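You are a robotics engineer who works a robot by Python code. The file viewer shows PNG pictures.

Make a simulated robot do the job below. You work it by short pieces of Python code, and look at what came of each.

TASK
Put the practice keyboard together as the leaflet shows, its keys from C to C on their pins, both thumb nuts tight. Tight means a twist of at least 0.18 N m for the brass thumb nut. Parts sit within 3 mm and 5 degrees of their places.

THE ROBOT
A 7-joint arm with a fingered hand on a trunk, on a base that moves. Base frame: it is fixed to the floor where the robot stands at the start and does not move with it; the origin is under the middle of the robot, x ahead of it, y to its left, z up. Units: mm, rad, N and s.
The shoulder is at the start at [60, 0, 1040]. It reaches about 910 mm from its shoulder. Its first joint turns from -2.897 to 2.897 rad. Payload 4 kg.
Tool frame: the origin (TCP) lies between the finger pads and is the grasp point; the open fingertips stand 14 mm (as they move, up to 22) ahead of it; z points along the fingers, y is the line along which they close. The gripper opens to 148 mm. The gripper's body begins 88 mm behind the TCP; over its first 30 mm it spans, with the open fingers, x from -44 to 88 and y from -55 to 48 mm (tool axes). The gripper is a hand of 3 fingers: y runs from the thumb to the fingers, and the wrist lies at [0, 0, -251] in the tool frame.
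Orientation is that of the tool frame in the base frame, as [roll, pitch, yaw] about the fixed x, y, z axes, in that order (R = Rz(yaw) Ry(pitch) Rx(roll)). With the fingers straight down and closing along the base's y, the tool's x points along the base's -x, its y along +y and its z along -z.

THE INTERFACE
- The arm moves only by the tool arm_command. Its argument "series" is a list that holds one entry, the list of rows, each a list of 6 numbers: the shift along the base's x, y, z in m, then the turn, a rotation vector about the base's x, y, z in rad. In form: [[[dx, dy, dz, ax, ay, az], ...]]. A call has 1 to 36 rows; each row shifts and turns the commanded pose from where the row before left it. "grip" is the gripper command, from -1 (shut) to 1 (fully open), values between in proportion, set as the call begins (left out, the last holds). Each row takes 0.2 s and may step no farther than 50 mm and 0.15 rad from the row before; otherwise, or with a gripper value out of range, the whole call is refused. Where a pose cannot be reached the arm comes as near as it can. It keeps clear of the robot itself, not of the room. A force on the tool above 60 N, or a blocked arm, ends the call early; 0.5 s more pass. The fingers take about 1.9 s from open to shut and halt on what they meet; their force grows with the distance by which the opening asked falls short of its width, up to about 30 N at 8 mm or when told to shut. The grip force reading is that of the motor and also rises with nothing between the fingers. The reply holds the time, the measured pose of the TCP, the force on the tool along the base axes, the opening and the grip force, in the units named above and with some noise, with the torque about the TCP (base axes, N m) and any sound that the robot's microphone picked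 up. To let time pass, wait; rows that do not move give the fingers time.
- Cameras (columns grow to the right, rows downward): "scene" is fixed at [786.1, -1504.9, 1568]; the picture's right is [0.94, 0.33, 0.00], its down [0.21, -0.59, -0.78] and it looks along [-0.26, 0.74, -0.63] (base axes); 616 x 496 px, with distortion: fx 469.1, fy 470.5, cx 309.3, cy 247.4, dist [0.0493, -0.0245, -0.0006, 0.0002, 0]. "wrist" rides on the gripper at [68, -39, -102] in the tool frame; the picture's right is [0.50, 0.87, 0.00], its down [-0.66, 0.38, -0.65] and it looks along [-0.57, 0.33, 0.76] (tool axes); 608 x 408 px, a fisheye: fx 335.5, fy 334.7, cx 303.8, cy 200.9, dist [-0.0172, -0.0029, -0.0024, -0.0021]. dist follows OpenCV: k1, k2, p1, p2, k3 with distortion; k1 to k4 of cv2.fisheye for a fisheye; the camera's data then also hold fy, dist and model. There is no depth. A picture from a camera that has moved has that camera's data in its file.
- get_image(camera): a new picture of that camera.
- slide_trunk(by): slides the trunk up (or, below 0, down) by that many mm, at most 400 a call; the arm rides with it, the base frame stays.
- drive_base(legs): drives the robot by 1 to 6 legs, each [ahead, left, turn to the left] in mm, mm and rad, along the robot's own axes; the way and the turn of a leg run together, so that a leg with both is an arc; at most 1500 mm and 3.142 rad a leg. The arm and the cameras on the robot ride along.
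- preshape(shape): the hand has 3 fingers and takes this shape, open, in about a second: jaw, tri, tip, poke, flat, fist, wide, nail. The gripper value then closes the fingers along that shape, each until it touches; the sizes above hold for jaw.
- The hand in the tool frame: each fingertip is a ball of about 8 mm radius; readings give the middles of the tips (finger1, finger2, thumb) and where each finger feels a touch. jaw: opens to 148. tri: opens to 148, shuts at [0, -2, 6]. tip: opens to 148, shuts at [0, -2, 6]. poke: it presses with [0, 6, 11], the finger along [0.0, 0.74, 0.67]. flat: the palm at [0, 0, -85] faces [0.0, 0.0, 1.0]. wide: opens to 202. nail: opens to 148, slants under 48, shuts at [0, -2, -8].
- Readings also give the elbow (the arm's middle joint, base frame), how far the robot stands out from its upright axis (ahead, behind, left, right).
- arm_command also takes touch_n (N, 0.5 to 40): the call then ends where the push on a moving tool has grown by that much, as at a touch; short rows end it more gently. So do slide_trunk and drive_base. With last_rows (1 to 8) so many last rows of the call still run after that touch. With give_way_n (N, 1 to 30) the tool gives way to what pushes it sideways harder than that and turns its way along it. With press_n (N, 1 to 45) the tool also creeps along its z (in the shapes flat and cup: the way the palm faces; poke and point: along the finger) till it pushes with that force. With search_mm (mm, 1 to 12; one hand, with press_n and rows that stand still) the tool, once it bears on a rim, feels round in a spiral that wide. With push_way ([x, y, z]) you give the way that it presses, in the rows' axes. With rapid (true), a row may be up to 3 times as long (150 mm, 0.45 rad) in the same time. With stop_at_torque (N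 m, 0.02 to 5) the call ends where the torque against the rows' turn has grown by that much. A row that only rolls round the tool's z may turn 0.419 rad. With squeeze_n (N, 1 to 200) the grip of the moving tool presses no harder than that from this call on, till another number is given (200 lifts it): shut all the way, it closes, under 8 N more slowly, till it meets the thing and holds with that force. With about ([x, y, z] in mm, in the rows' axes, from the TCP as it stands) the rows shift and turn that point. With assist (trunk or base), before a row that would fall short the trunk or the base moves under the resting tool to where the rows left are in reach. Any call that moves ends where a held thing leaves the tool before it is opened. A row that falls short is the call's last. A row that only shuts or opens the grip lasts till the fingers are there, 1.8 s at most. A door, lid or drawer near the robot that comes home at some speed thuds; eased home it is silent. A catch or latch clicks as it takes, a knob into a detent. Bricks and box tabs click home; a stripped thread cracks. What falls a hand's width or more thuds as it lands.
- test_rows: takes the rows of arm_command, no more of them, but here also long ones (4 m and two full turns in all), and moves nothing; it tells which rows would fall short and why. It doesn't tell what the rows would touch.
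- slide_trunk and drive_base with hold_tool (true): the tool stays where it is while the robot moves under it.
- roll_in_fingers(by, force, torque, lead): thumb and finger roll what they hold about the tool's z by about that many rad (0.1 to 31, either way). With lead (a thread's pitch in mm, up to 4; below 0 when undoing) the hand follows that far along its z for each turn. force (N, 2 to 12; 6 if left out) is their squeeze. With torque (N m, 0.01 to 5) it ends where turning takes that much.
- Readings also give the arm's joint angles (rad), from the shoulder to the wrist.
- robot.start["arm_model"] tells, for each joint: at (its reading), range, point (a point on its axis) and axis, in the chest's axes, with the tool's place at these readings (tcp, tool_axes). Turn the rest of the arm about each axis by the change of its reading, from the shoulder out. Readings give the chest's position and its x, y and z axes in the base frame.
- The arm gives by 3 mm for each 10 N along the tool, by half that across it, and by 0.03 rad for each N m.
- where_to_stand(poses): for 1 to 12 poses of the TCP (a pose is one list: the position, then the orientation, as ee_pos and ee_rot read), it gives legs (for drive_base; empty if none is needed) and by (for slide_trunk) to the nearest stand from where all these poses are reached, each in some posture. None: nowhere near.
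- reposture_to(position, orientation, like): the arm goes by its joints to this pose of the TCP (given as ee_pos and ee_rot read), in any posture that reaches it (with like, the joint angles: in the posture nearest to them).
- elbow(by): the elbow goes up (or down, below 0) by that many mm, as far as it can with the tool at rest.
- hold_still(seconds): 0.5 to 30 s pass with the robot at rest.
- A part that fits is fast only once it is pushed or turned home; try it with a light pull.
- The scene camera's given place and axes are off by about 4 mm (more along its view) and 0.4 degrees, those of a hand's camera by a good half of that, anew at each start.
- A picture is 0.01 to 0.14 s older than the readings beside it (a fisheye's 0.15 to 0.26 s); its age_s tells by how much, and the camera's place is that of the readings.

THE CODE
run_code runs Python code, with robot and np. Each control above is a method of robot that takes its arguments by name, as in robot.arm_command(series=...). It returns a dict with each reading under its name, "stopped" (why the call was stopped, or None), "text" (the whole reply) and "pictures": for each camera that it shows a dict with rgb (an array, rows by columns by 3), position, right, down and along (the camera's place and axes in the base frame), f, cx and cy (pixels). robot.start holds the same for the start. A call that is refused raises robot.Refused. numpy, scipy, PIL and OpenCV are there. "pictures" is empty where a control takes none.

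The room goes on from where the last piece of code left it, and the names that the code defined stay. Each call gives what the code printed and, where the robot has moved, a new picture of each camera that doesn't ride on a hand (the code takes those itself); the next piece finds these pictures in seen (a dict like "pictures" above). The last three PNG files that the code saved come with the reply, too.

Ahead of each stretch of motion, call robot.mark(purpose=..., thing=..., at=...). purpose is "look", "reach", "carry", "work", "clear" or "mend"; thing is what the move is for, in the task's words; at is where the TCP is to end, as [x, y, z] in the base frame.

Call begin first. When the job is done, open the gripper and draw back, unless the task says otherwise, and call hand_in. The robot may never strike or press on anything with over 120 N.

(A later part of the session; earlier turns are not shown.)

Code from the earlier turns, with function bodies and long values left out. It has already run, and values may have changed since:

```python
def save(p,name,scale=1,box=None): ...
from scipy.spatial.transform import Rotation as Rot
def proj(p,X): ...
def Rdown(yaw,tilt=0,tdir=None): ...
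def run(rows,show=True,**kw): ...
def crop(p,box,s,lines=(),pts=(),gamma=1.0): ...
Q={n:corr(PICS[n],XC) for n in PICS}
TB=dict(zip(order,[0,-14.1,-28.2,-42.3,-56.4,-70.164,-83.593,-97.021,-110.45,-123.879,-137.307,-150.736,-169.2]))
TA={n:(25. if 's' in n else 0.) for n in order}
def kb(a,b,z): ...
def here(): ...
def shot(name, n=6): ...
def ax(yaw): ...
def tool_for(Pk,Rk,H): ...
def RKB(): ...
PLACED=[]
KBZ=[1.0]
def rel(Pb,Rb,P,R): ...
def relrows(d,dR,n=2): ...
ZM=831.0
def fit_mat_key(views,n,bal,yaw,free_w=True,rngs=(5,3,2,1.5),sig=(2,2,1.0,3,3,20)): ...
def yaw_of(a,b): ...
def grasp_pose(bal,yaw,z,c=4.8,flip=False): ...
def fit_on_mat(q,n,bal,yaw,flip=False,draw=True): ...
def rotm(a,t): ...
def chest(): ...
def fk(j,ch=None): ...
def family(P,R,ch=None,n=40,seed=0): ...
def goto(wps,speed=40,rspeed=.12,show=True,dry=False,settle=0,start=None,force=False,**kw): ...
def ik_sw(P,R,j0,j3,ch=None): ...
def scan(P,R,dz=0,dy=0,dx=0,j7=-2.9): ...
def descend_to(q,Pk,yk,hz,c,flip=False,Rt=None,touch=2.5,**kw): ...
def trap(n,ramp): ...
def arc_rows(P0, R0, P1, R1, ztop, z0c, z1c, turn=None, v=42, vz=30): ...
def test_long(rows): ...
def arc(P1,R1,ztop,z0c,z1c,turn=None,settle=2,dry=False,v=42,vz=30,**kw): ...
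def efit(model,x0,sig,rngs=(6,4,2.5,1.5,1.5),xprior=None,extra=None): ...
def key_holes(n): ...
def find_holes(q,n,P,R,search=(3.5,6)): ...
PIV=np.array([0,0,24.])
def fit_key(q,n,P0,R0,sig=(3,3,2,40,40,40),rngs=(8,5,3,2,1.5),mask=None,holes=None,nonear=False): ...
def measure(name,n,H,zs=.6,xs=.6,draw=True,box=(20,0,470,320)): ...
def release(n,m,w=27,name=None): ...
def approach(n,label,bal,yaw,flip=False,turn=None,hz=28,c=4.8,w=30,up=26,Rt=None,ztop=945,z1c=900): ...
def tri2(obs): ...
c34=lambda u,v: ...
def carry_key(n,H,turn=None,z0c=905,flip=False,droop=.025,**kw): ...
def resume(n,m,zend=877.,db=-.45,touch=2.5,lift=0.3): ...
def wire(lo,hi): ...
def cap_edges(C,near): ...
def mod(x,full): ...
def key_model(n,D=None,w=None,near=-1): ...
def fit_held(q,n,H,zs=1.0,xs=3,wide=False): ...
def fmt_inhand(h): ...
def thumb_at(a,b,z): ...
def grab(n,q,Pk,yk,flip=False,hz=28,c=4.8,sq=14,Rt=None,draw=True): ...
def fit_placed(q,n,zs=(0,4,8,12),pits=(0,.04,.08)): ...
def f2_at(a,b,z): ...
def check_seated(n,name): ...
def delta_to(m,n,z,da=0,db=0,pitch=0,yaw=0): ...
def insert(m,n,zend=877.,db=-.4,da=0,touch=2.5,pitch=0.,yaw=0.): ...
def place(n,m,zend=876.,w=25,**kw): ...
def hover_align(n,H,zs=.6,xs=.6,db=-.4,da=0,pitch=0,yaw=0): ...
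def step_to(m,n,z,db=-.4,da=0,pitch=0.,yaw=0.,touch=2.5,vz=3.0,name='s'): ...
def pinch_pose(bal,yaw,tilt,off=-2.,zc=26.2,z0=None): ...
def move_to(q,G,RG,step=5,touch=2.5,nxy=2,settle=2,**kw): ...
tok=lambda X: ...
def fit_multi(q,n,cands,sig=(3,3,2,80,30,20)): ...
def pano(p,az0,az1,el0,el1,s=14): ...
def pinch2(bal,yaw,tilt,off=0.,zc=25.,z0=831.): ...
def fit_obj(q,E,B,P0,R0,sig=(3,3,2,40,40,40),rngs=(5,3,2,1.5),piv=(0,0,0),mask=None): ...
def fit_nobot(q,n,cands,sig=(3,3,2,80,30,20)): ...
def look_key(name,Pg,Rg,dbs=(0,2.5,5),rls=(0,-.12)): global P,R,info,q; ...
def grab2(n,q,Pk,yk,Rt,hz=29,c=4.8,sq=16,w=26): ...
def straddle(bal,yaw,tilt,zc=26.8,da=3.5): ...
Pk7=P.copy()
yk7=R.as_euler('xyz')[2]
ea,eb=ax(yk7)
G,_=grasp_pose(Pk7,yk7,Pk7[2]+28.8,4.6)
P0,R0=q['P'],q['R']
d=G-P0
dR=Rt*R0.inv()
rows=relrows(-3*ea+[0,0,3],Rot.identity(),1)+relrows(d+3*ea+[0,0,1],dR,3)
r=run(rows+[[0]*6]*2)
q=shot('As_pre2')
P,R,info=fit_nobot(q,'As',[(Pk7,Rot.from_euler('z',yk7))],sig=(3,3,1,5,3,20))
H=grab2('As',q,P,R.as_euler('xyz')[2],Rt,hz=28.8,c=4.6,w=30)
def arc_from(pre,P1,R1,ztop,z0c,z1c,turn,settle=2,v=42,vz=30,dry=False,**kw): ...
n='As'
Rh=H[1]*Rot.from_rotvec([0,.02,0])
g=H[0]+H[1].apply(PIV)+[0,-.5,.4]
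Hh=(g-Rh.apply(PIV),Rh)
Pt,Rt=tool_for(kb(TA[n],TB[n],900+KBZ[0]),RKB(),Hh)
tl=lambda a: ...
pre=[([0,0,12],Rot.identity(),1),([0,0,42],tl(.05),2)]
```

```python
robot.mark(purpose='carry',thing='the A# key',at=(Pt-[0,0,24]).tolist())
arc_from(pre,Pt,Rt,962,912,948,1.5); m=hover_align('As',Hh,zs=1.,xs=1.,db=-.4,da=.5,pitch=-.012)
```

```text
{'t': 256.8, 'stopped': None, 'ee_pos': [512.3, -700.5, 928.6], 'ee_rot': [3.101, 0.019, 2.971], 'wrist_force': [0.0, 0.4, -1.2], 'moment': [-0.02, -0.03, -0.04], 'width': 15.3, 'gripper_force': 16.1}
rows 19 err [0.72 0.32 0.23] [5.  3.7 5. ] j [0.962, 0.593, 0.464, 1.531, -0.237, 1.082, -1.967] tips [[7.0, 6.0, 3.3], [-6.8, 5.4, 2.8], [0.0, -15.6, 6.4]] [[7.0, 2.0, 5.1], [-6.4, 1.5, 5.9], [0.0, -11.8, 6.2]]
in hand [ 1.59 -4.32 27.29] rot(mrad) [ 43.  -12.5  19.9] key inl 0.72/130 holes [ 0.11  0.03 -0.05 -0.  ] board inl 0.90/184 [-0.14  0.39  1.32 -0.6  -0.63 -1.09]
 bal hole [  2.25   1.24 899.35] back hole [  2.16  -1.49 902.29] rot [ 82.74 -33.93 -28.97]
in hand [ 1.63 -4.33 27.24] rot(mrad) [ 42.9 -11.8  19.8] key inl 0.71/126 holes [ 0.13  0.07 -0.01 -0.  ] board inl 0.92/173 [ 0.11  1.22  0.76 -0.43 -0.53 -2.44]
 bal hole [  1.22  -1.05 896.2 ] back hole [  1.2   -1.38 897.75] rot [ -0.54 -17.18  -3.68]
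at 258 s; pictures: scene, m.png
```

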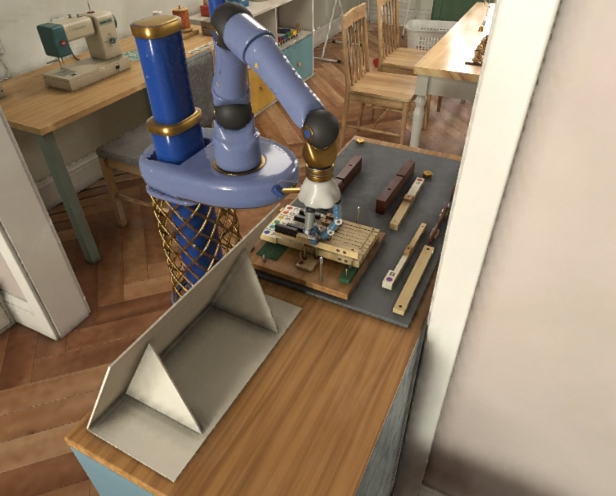

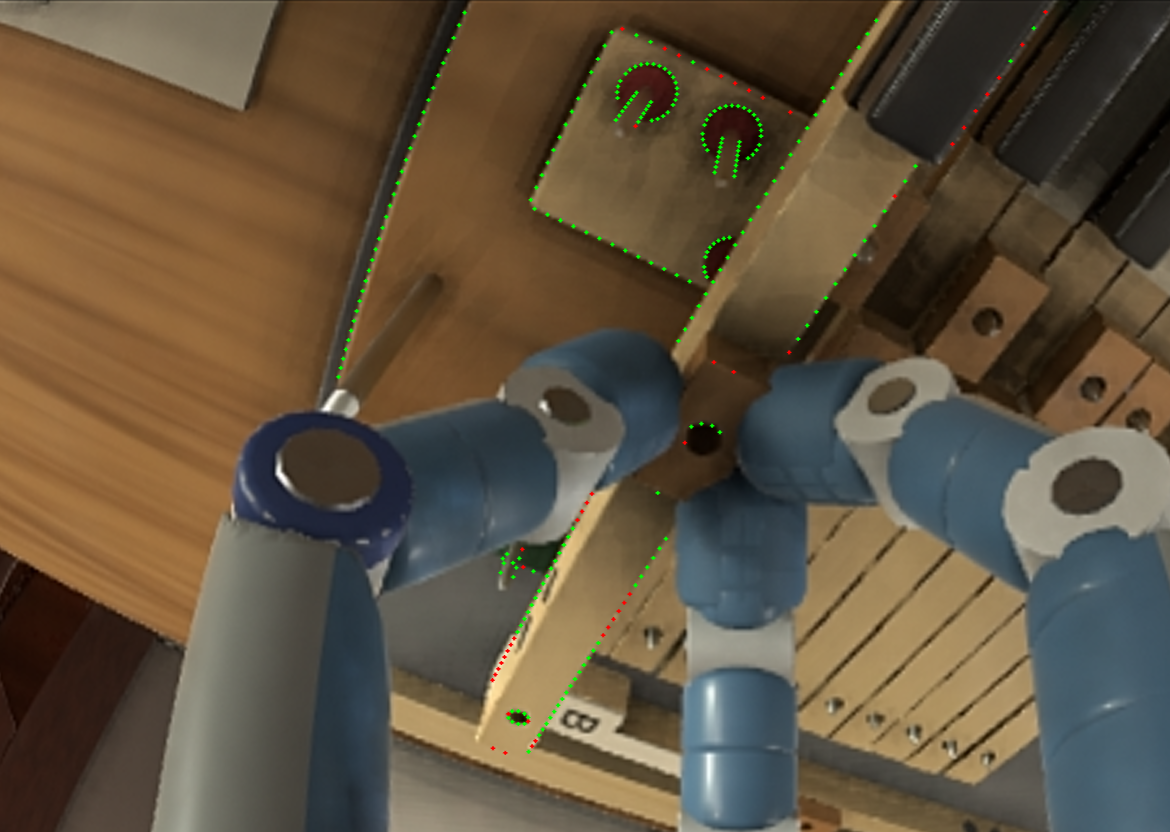

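```python
place('As',m,zend=876,db=-.4,da=.5,pitch=-.012); print(PLACED)
```

```text
force [0.11, -0.17, -0.48] [-0.5, 0.2, -0.6] touch [[7.1, 0.5, 4.9], [-6.6, 0.5, 5.8], [-0.2, -11.8, 6.0]]
in hand [ 1.71 -4.34 27.15] rot(mrad) [ 42.5 -11.2  19.5] key inl 0.82/128 holes [ 0.16  0.09 -0.03 -0.03] board inl 0.92/167 [ 0.62  0.23  0.46  0.09 -0.74 -1.17]
 bal hole [  0.27  -0.04 888.15] back hole [  0.26  -0.54 889.58] rot [ -2.3  -15.94  -5.51]
force [1.7, 0.15, -0.13] [1.0, -0.3, -0.4] touch [[6.8, 1.4, 4.8], [-7.0, 0.6, 6.5], [0.0, -11.9, 6.5]]
in hand [ 1.71 -4.38 27.03] rot(mrad) [ 41.5 -11.8  19.9] key inl 0.80/130 holes [ 0.13  0.06  0.02 -0.01] board inl 0.92/167 [-0.24  0.27  1.03 -1.06 -0.77  0.05]
 bal hole [ -0.63  -0.5  876.92] back hole [ -0.64  -0.2  878.29] rot [ -2.85 -15.19   3.33]
front z 875.2665211479833
{'t': 262.2, 'stopped': None, 'ee_pos': [510.3, -700.2, 905.5], 'ee_rot': [-3.097, 0.004, 3.004], 'wrist_force': [0.6, 0.0, -0.2], 'moment': [-0.01, -0.03, 0.0], 'width': 25.2, 'gripper_force': 0.0}
[[17.2, 10.7, 6.0], [-17.1, 9.6, 5.6], [0.1, -20.1, 5.6]] None []
As seat offset [ 0.04 -0.14 -1.03] rot [-5.05 -8.06 -0.96] inl 0.83/150 front [-82.95  -0.04  -1.9 ] back [ 0.04 -0.23 -0.31]
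['C', 'Cs', 'D', 'Ds', 'E', 'F', 'Fs', 'G', 'Gs', 'A', 'As']
at 262 s; pictures: scene, m.png, r.png
```

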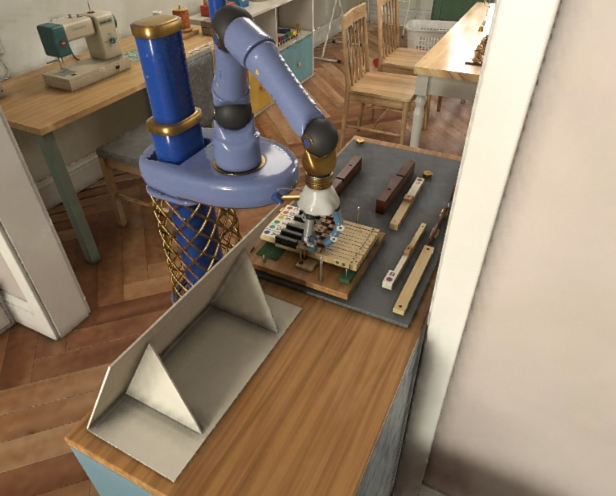

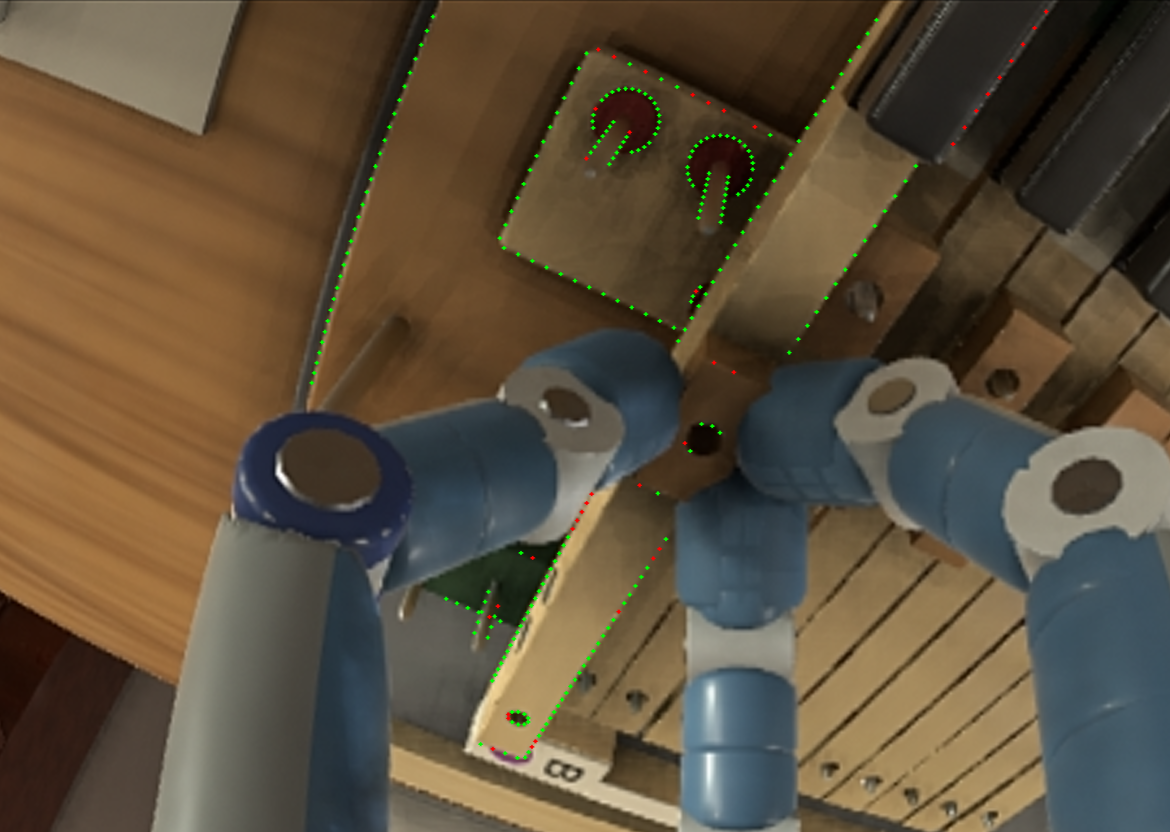

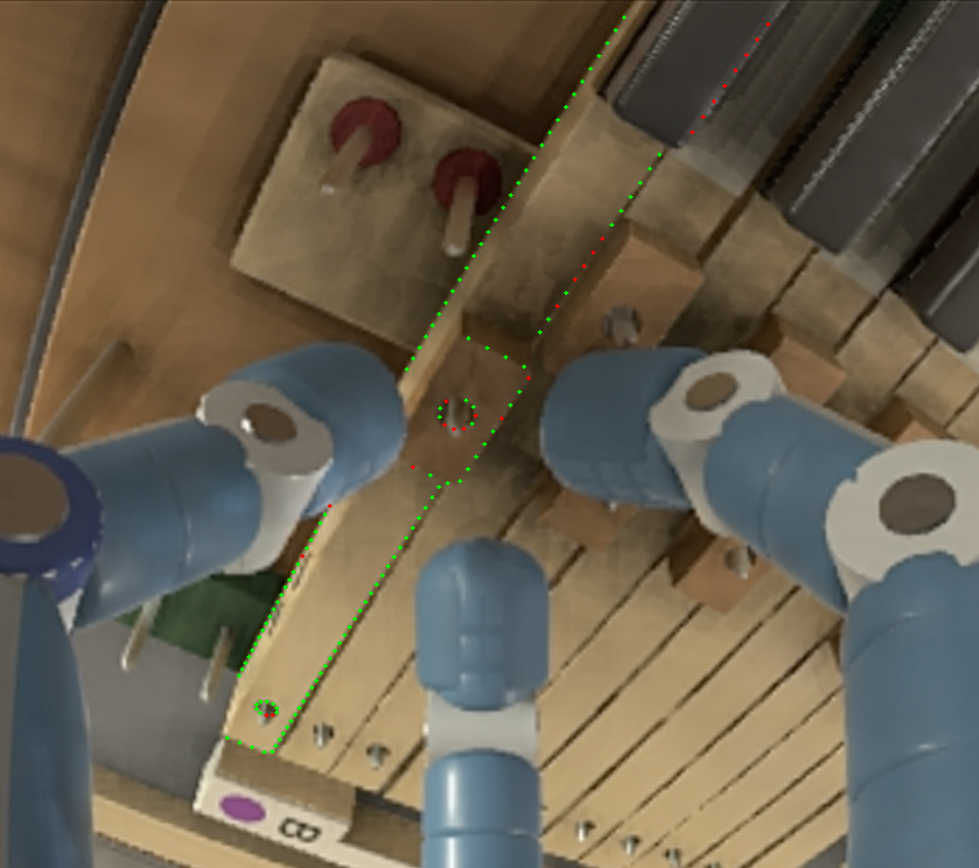

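```python
balB=np.array([707.5,-596.]); yB=1.432
for dy in (0,.06):
    G,RG=grasp_pose(balB,yB+dy,ZM+28.5,4.8); arc(G+[0,0,26],RG,950,935,905,1.55,dry=True); arc(G,RG,950,935,905,1.55,dry=True)
```

```text
18 every row is in reach
fingertips at the last pose, as now bent (base frame): [[692.0, -611.0, 879.0], [696.0, -578.0, 880.0], [724.0, -599.0, 879.0]]
20 every row is in reach
fingertips at the last pose, as now bent (base frame): [[692.0, -611.0, 853.0], [696.0, -578.0, 854.0], [724.0, -599.0, 853.0]]
18 every row is in reach
fingertips at the last pose, as now bent (base frame): [[693.0, -612.0, 879.0], [695.0, -578.0, 880.0], [724.0, -597.0, 879.0]]
20 every row is in reach
fingertips at the last pose, as now bent (base frame): [[693.0, -612.0, 853.0], [695.0, -578.0, 854.0], [724.0, -597.0, 853.0]]
at 262 s; pictures: scene
```

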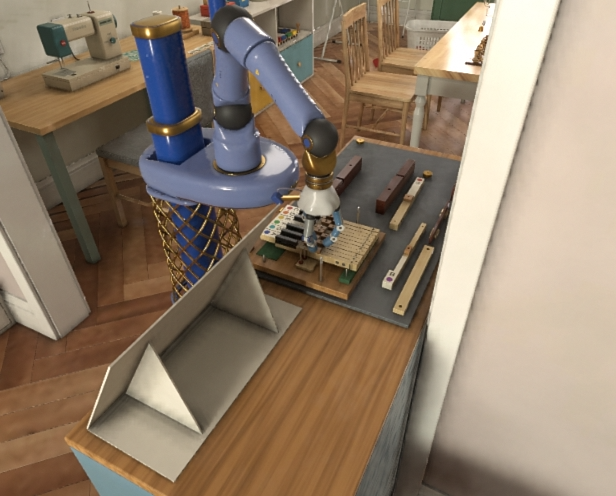

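```python
q,Pk,yk=approach('B','the B key',balB,yB,turn=1.55,ztop=950)
```

```text
{'t': 266.4, 'stopped': None, 'ee_pos': [704.2, -596.0, 883.3], 'ee_rot': [-3.141, 0.003, -1.715], 'wrist_force': [0.6, 0.2, -0.5], 'moment': [0.04, 0.0, -0.04], 'width': 30.2, 'gripper_force': 0.1}
rows 20 err [ 1.87 -1.23 -1.88] [ 2.6 -1.  -5.4] j [0.681, 1.171, 1.07, 0.937, -0.951, 1.442, -2.998] tips [[20.0, 10.7, 5.4], [-20.3, 11.7, 4.8], [-0.2, -23.3, 5.9]] None
B on mat [ 706.42 -595.68  830.92] yaw 1.428 moved [-1.08  0.32 -0.08] inl 0.92/237 score 211
at 266 s; pictures: scene, m.png
```

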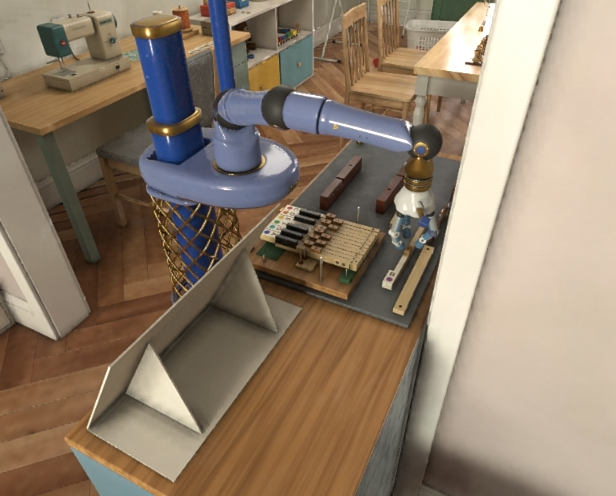

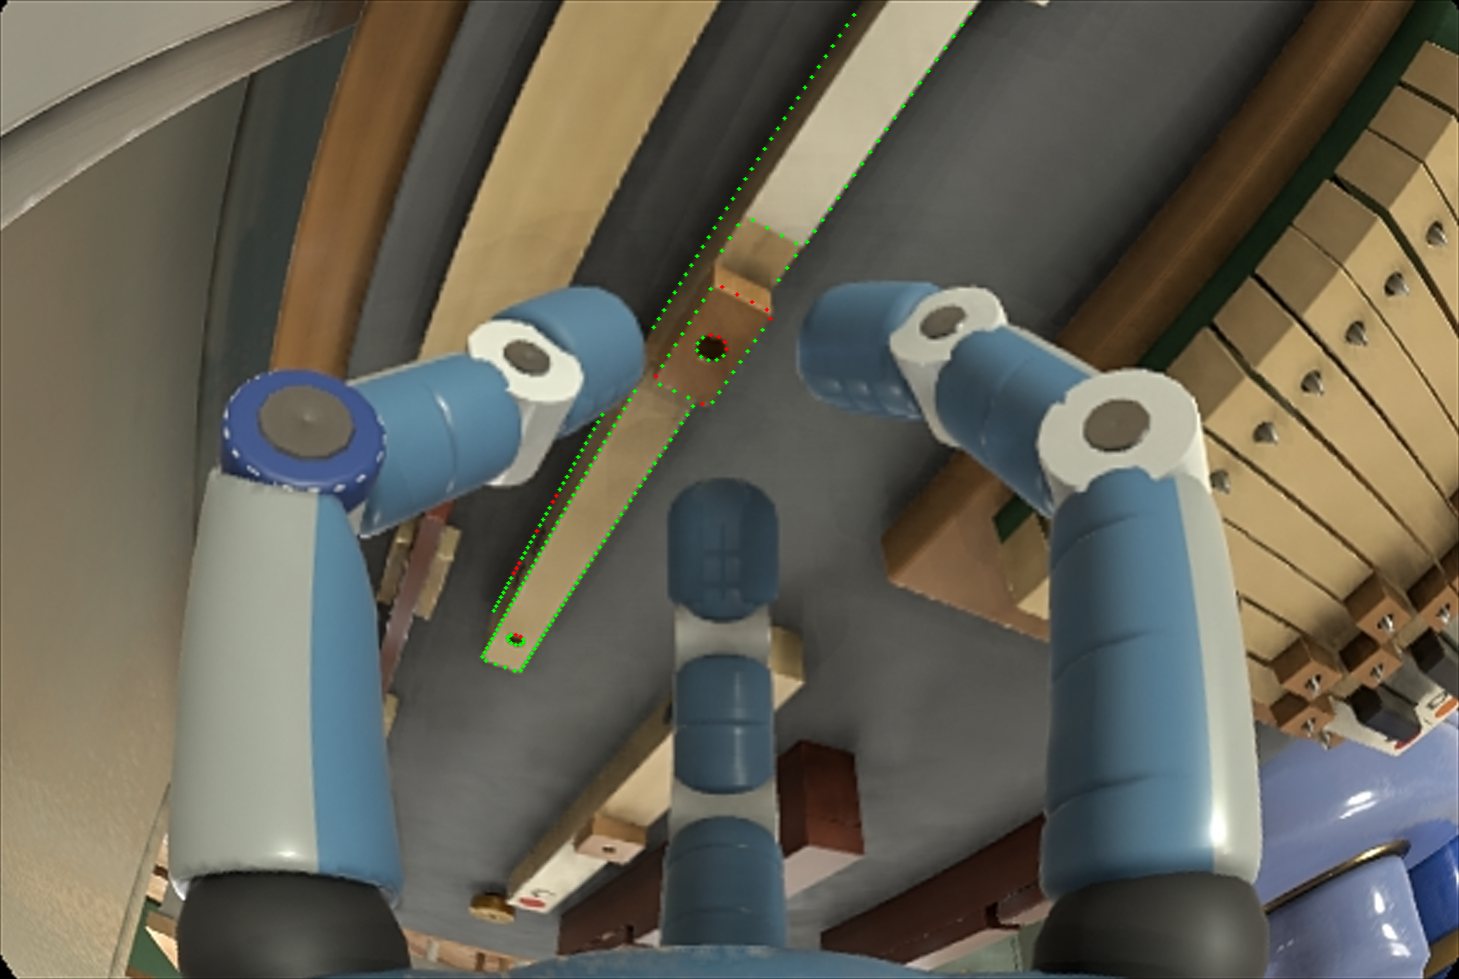

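```python
H=grab('B',q,Pk+1.0*ax(yk)[0],yk,hz=29,sq=16); Hh=carry_key('B',H,turn=-1.55,droop=.03); m=hover_align('B',Hh,db=-.3,da=-.2,pitch=-.012)
```

```text
{'t': 268.0, 'stopped': None, 'ee_pos': [699.6, -593.6, 861.2], 'ee_rot': [3.137, -0.003, -1.716], 'wrist_force': [0.2, 0.0, -0.7], 'moment': [0.01, -0.03, -0.03], 'width': 30.2, 'gripper_force': 0.0}
[-0.29, 0.33, -0.22] [[20.0, 10.7, 5.4], [-20.3, 11.7, 4.8], [-0.2, -23.3, 5.9]] None
B on mat [ 706.8  -596.4   830.97] yaw 1.428 moved [ 0.23 -1.71 -0.03] inl 0.94/237 score 218
in hand [ 1.35 -7.33 30.75] rot(mrad) [-5.7 -3.4  1.9]
{'t': 269.1, 'stopped': None, 'ee_pos': [700.0, -593.6, 861.0], 'ee_rot': [3.137, -0.003, -1.716], 'wrist_force': [0.1, 0.1, -0.9], 'moment': [-0.03, 0.01, 0.0], 'width': 17.8, 'gripper_force': 11.2}
[[14.0, 8.2, 5.0], [-11.9, 7.1, 5.8], [0.6, -17.7, 6.7]] [[14.7, 1.0, 5.6], [-8.9, 1.6, 5.9], [0.0, -11.3, 5.6]]
in hand [ 1.68 -4.65 30.58] rot(mrad) [-0.7 -6.  -3.7] inl 0.93 [ 0.    0.   -0.02 -0.02]
{'t': 273.7, 'stopped': None, 'ee_pos': [486.2, -710.4, 933.4], 'ee_rot': [-3.14, 0.023, 3.03], 'wrist_force': [0.2, -0.1, -0.8], 'moment': [-0.01, 0.0, -0.01], 'width': 15.1, 'gripper_force': 10.9}
rows 22 err [1.47 0.42 0.45] [-1.5  1.3  5.9] j [1.349, 0.71, 1.004, 1.616, -0.635, 1.154, -1.773] tips [[6.7, 4.4, 3.3], [-7.1, 5.9, 3.6], [0.6, -16.8, 5.8]] [[6.3, 0.0, 5.4], [-7.2, 1.0, 5.1], [0.4, -11.8, 5.5]]
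in hand [ 2.45 -4.27 30.94] rot(mrad) [60.4 -0.4 37.9] key inl 0.62/143 holes [ 0.15  0.09  0.01 -0.01] board inl 0.85/164 [ 0.36 -0.97  1.78  2.14  2.    0.24]
 bal hole [  1.18   2.05 898.8 ] back hole [  1.01   7.49 901.86] rot [ 57.1  -25.24  48.08]
in hand [ 2.49 -4.29 30.89] rot(mrad) [56.8 -0.6 37.3] key inl 0.67/152 holes [ 0.18  0.08 -0.07  0.  ] board inl 0.87/141 [-0.3   0.    0.4  -1.11 -0.31 -0.9 ]
 bal hole [ -0.75  -0.   896.85] back hole [ -0.76   0.   898.61] rot [ -3.54 -15.31   0.02]
at 275 s; pictures: scene, m.png
```

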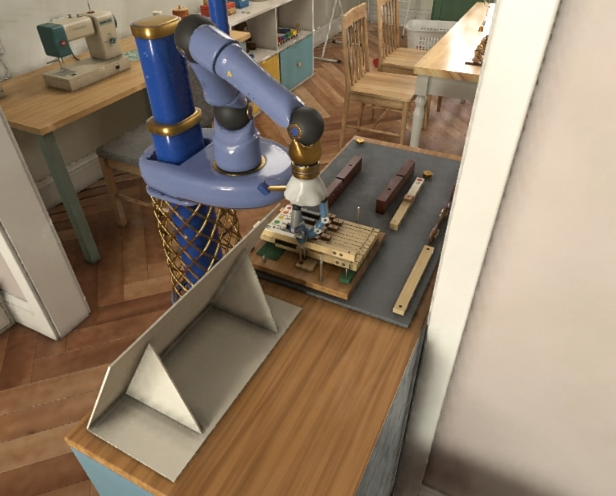

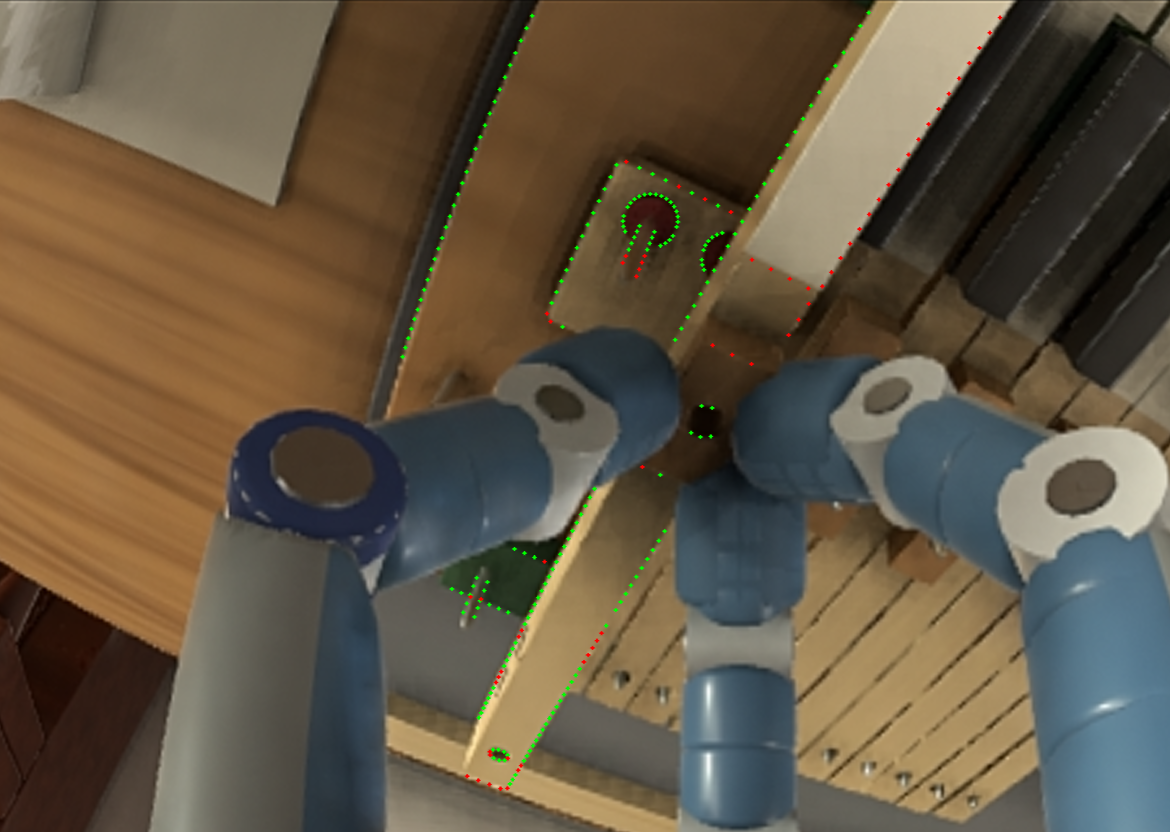

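```python
Hb=(m['H'][0]+[0,0,-1.5],m['H'][1])
m=measure('B_hov2','B',Hb,1.5,1.)
print(m['ik']['tags'])
```

```text
in hand [ 4.29 -4.78 28.47] rot(mrad) [64.6 11.8 39.2] key inl 0.81/150 holes [ 0.19  0.09 -0.12 -0.03] board inl 0.87/141 [-0.3   0.    0.4  -1.11 -0.31 -0.9 ]
 bal hole [ -2.6   -0.28 899.26] back hole [ -2.6  -0.1 899.6] rot [ 4.47 -2.97  1.55]
{'h1': (5, 5), 'tail': (29, 39), 'bot': (55, 62), 'btnend': (2, 5), 'mid': (2, 3), 'h2': (7, 10), 'plateend': (4, 4), 'end': (0, 4), 'plate': (18, 18)}
at 275 s; pictures: m.png
```

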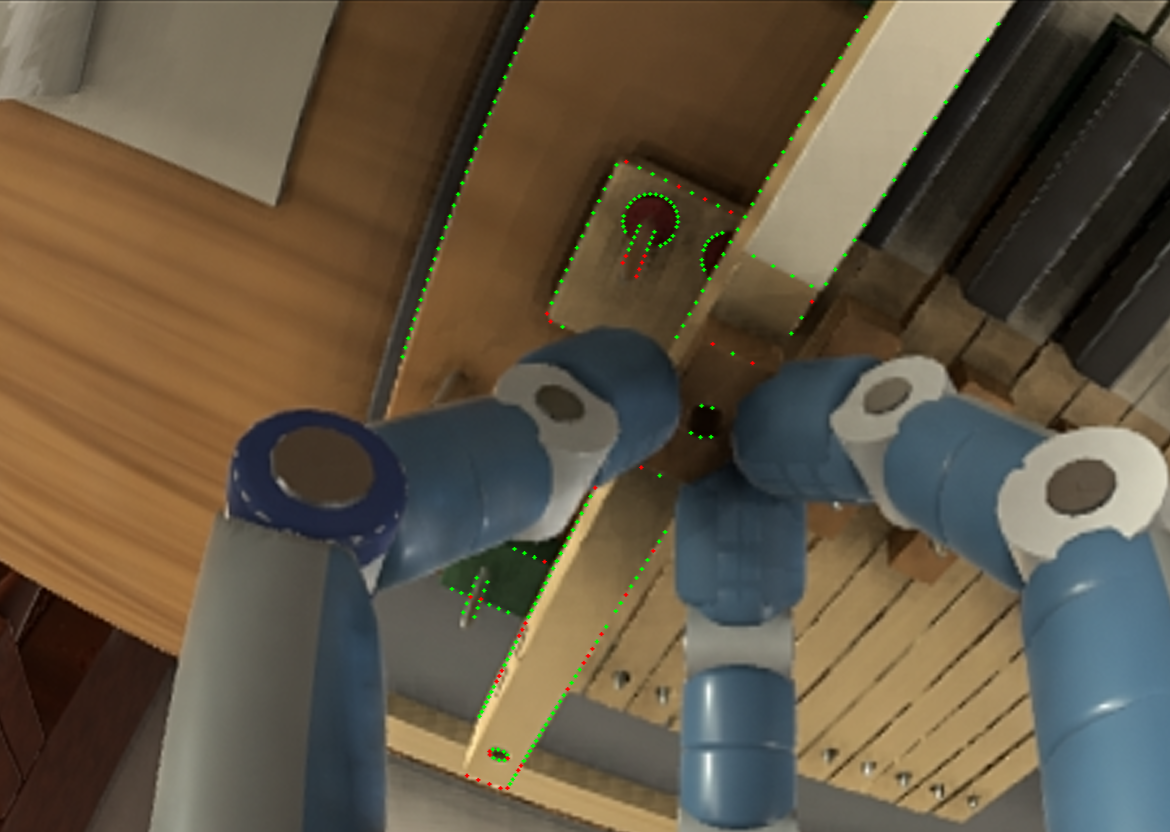

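```python
for dz in (-1.2,0,1):
    Hb=(m['H'][0]+[-.75*dz,0,dz],m['H'][1]); mm=measure('B_hov2','B',Hb,2.5,2.,draw=False); print(mm['ik']['score'])
d,dR=delta_to(m,'B',895.3,-.2,-.3,-.012,0); run(relrows(d,dR,2)+[[0]*6]*2,show=False)
m=measure('B_hov3','B',m['H'],1,1)
```

```text
in hand [ 4.58 -4.88 28.07] rot(mrad) [65.2 13.8 39.6] key inl 0.83/150 holes [ 0.16  0.09 -0.11 -0.03] board inl 0.87/141 [-0.3   0.    0.4  -1.11 -0.31 -0.9 ]
 bal hole [ -2.9   -0.34 899.66] back hole [ -2.9   -0.13 899.78] rot [ 5.08 -1.03  1.87]
115.70640025064735
in hand [ 4.54 -4.86 28.13] rot(mrad) [65.6 13.6 39.5] key inl 0.83/150 holes [ 0.18  0.1  -0.12 -0.03] board inl 0.87/141 [-0.3   0.    0.4  -1.11 -0.31 -0.9 ]
 bal hole [ -2.85  -0.33 899.6 ] back hole [ -2.85  -0.12 899.74] rot [ 5.49 -1.24  1.87]
114.60458251899931
in hand [ 4.46 -4.84 28.24] rot(mrad) [65.  13.  39.4] key inl 0.83/150 holes [ 0.18  0.1  -0.12 -0.03] board inl 0.87/141 [-0.3   0.    0.4  -1.11 -0.31 -0.9 ]
 bal hole [ -2.77  -0.32 899.49] back hole [ -2.77  -0.12 899.69] rot [ 4.9  -1.79  1.77]
115.00591540824868
in hand [ 4.57 -4.87 28.09] rot(mrad) [66.3 14.3 39.9] key inl 0.89/148 holes [ 0.21  0.11 -0.14 -0.05] board inl 0.90/129 [ 0.72  1.28  0.05  0.09 -0.99 -0.8 ]
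 bal hole [ -0.46  -1.24 894.91] back hole [ -0.46  -0.84 895.17] rot [-1.34 -2.27  3.44]
at 276 s; pictures: scene, m.png
```

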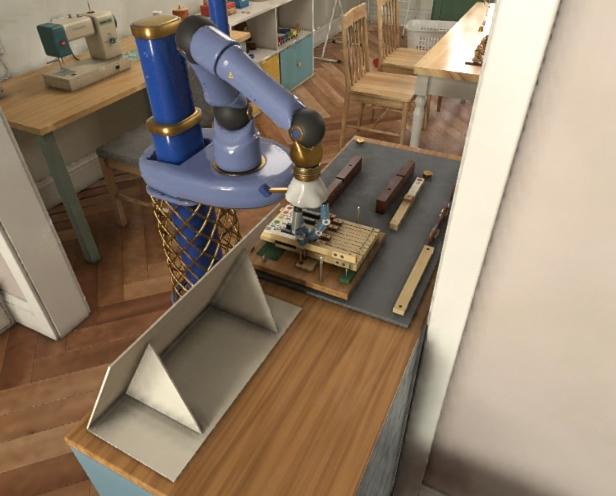

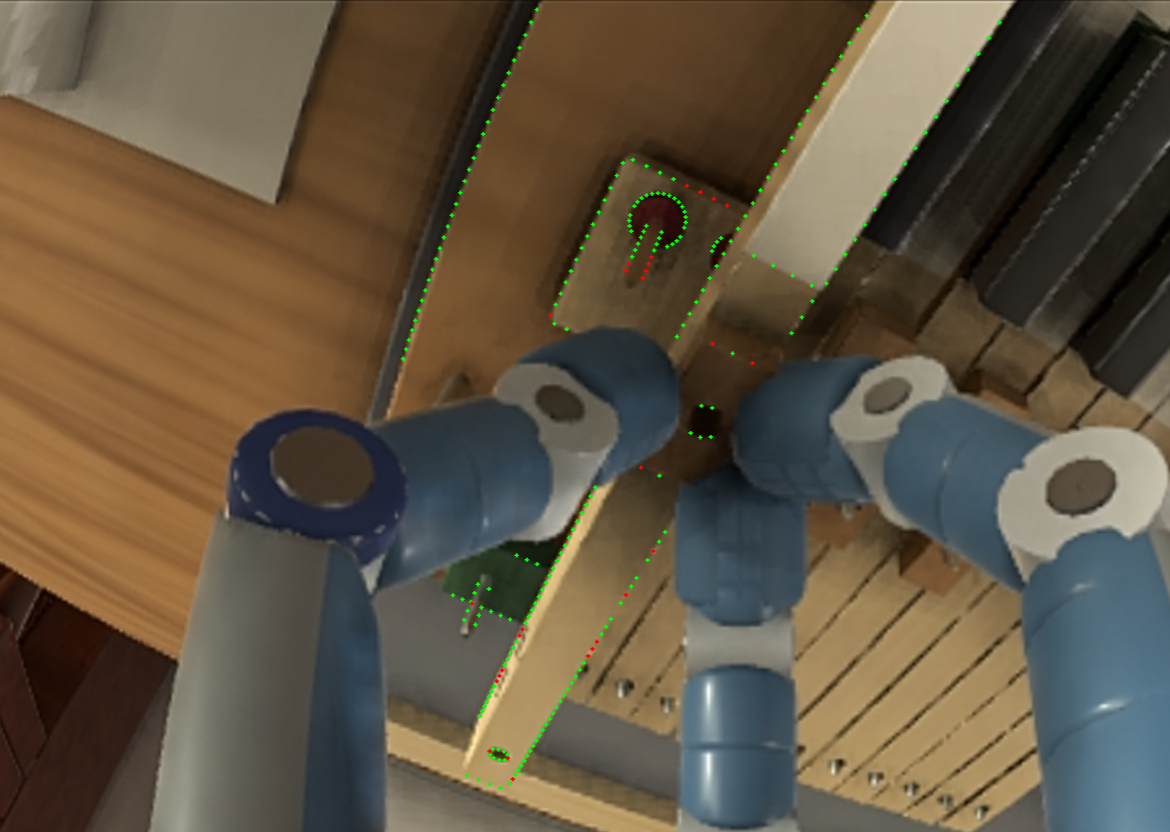

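```python
place('B',m,zend=876.5,db=-.4,da=-.2,pitch=-.013); print(PLACED)
```

```text
force [-0.18, 0.31, -0.74] [0.3, -0.4, 0.1] touch [[5.8, 0.2, 4.9], [-7.7, 0.6, 5.0], [-0.3, -12.3, 6.6]]
in hand [ 4.59 -4.89 28.08] rot(mrad) [64.8 14.3 39.4] key inl 0.86/147 holes [ 0.18  0.1  -0.09 -0.03] board inl 0.91/128 [-0.36  1.06  0.8  -0.56 -1.14 -1.56]
 bal hole [ -0.4   -0.46 888.4 ] back hole [ -0.4   -0.22 889.58] rot [  2.19 -10.24   2.14]
force [0.32, 0.12, -0.83] [-0.2, 0.5, -0.5] touch [[7.8, 0.0, 3.8], [-7.0, 1.4, 4.9], [-0.1, -11.9, 6.2]]
in hand [ 5.04 -4.95 28.05] rot(mrad) [65.5 29.5 42.6] key inl 0.87/151 holes [ 0.24  0.14 -0.18 -0.05] board inl 0.95/115 [-0.01 -0.26  1.37  0.12 -1.29 -1.09]
 bal hole [ -0.52   0.3  876.97] back hole [ -0.52   0.78 876.38] rot [1.86 5.19 4.2 ]
front z 877.6490970468096
{'t': 279.6, 'stopped': None, 'ee_pos': [487.3, -709.8, 908.0], 'ee_rot': [-3.079, 0.027, 2.983], 'wrist_force': [0.4, 0.9, 0.0], 'moment': [0.0, -0.03, -0.01], 'width': 25.3, 'gripper_force': 0.1}
[[17.7, 10.3, 5.4], [-15.9, 11.3, 4.5], [-0.7, -20.0, 6.2]] None []
B seat offset [-0.37 -0.47  0.44] rot [-5.86  0.95 -1.21] inl 0.93/167 front [-130.37   -0.31    0.56] back [-0.37 -0.61  0.33]
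['C', 'Cs', 'D', 'Ds', 'E', 'F', 'Fs', 'G', 'Gs', 'A', 'As', 'B']
at 280 s; pictures: scene, m.png, r.png
```

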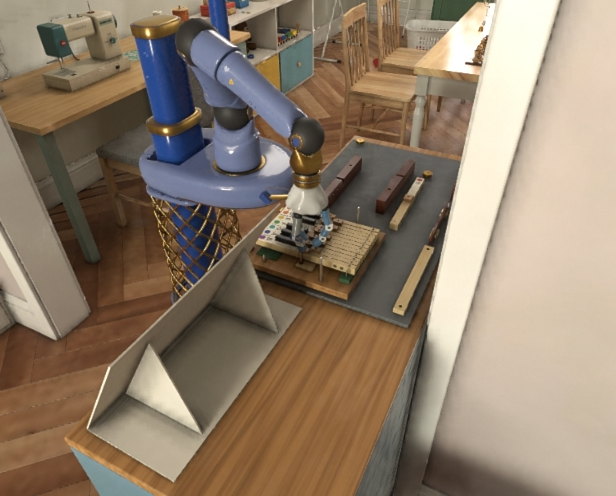

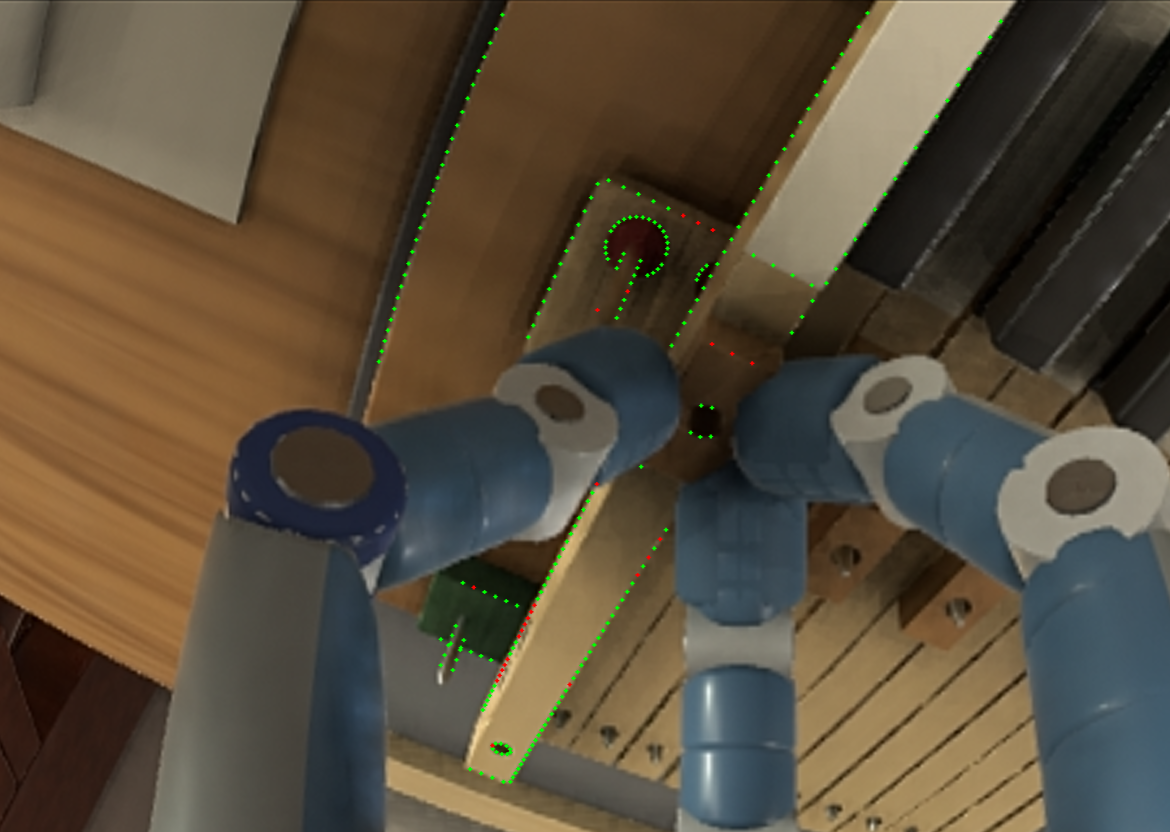

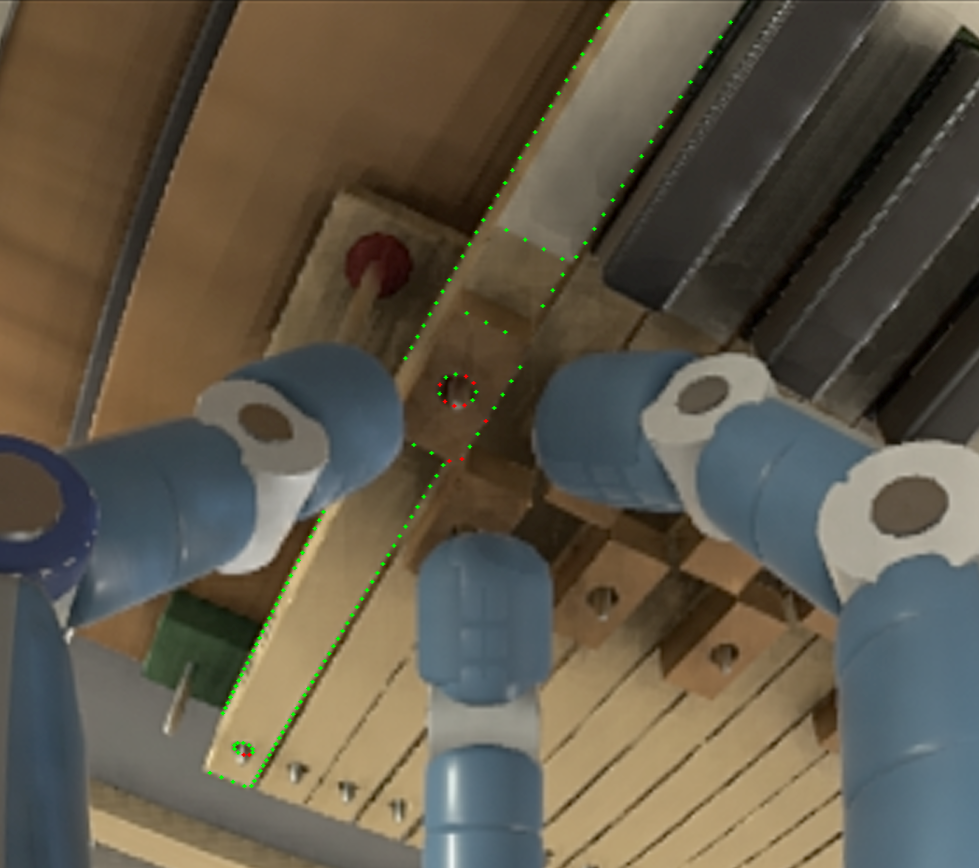

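```python
def vis_score(q,X):
    uv=proj(q,X); d=(X-q['position'])@q['along']; return (d>20)&(uv[:,0]>5)&(uv[:,0]<603)&(uv[:,1]>5)&(uv[:,1]<400)
for c,X in (('c1',np.array([[467.5,-275.6,875],[457,-365,875],[448,-440,865],[471,-250,875]])),('c2',np.array([[609,-372.7,875],[618,-285,875],[627,-210,865],[606,-398,875]]))):
    print(c,[(n,int(np.linalg.norm(Q[n]['position']-X[1]))) for n in Q if vis_score(Q[n],X).all()])
save(crop(Q['k3c'],(150,30,500,330),4,gamma=.75),'a.png')
save(np.vstack([np.hstack([crop(Q[n],(0,0,608,408),1.2,gamma=.8) for n in a]) for a in (['C_pre','C_pre3'],['G_pre','Fs_pre'],['D_pre','C_lift'])]),'b.png')
```

```text
c1 [('a1', 615), ('k1', 440), ('k2', 358), ('k3', 268), ('start', 492), ('k3b', 267), ('k3c', 267), ('C_pre', 168), ('C_pre2', 155), ('C_pre3', 155), ('C_grip', 163), ('C_lift', 237), ('E_pre', 412), ('E_low', 404), ('E_grip', 404), ('E_nudge0', 330), ('E_nudge1', 337), ('F_pre', 368), ('F_low', 359), ('F_grip', 359), ('G_pre', 155), ('G_low', 139), ('G_grip', 139), ('A_pre', 381), ('A_low', 375), ('A_grip', 375)]
c2 [('a1', 749), ('k1', 570), ('k2', 463), ('k3', 323), ('start', 606), ('k3b', 323), ('k3c', 323), ('C_lift', 258), ('C_hov', 385), ('C_hov2', 382), ('C_in', 376), ('C_rel', 374), ('Cs_hov', 388), ('Cs_hov2', 385), ('Cs_in', 377), ('Cs_rel', 377), ('D_hov', 407), ('D_hov2', 407), ('D_in', 403), ('D_in2', 401), ('D_rel', 401), ('E_pre', 278), ('E_hov', 438), ('E_hov2', 434), ('E_in', 429), ('E_rel', 429), ('E_nudge0', 487), ('E_nudge1', 492), ('F_pre', 217), ('F_low', 203), ('F_grip', 203), ('F_hov', 445), ('F_hov2', 444), ('F_in', 439), ('F_in2', 439), ('F_rel', 438), ('Fs_hov', 449), ('Fs_hov2', 447), ('Fs_s1', 445), ('Fs_s2', 441), ('Fs_rel', 441), ('G_hov', 468), ('G_hov2', 467), ('G_s1', 464), ('G_s2', 460), ('G_rel',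 460), ('Gs_hov', 470), ('Gs_hov2', 473), ('Gs_s1', 469), ('Gs_s2', 466), ('Gs_rel', 466), ('A_pre', 241), ('A_low', 230), ('A_grip', 230), ('A_hov', 495), ('A_hov2', 491), ('A_s1', 490), ('A_s2', 486), ('A_rel', 486), ('As_hov', 504), ('As_hov2', 497), ('As_s1', 494), ('As_s2', 492), ('As_rel', 492), ('B_pre', 415), ('B_hov', 523), ('B_hov2', 515), ('B_hov3', 511), ('B_s1', 510), ('B_s2', 507), ('B_rel', 507)]
at 280 s; pictures: a.png, b.png
```

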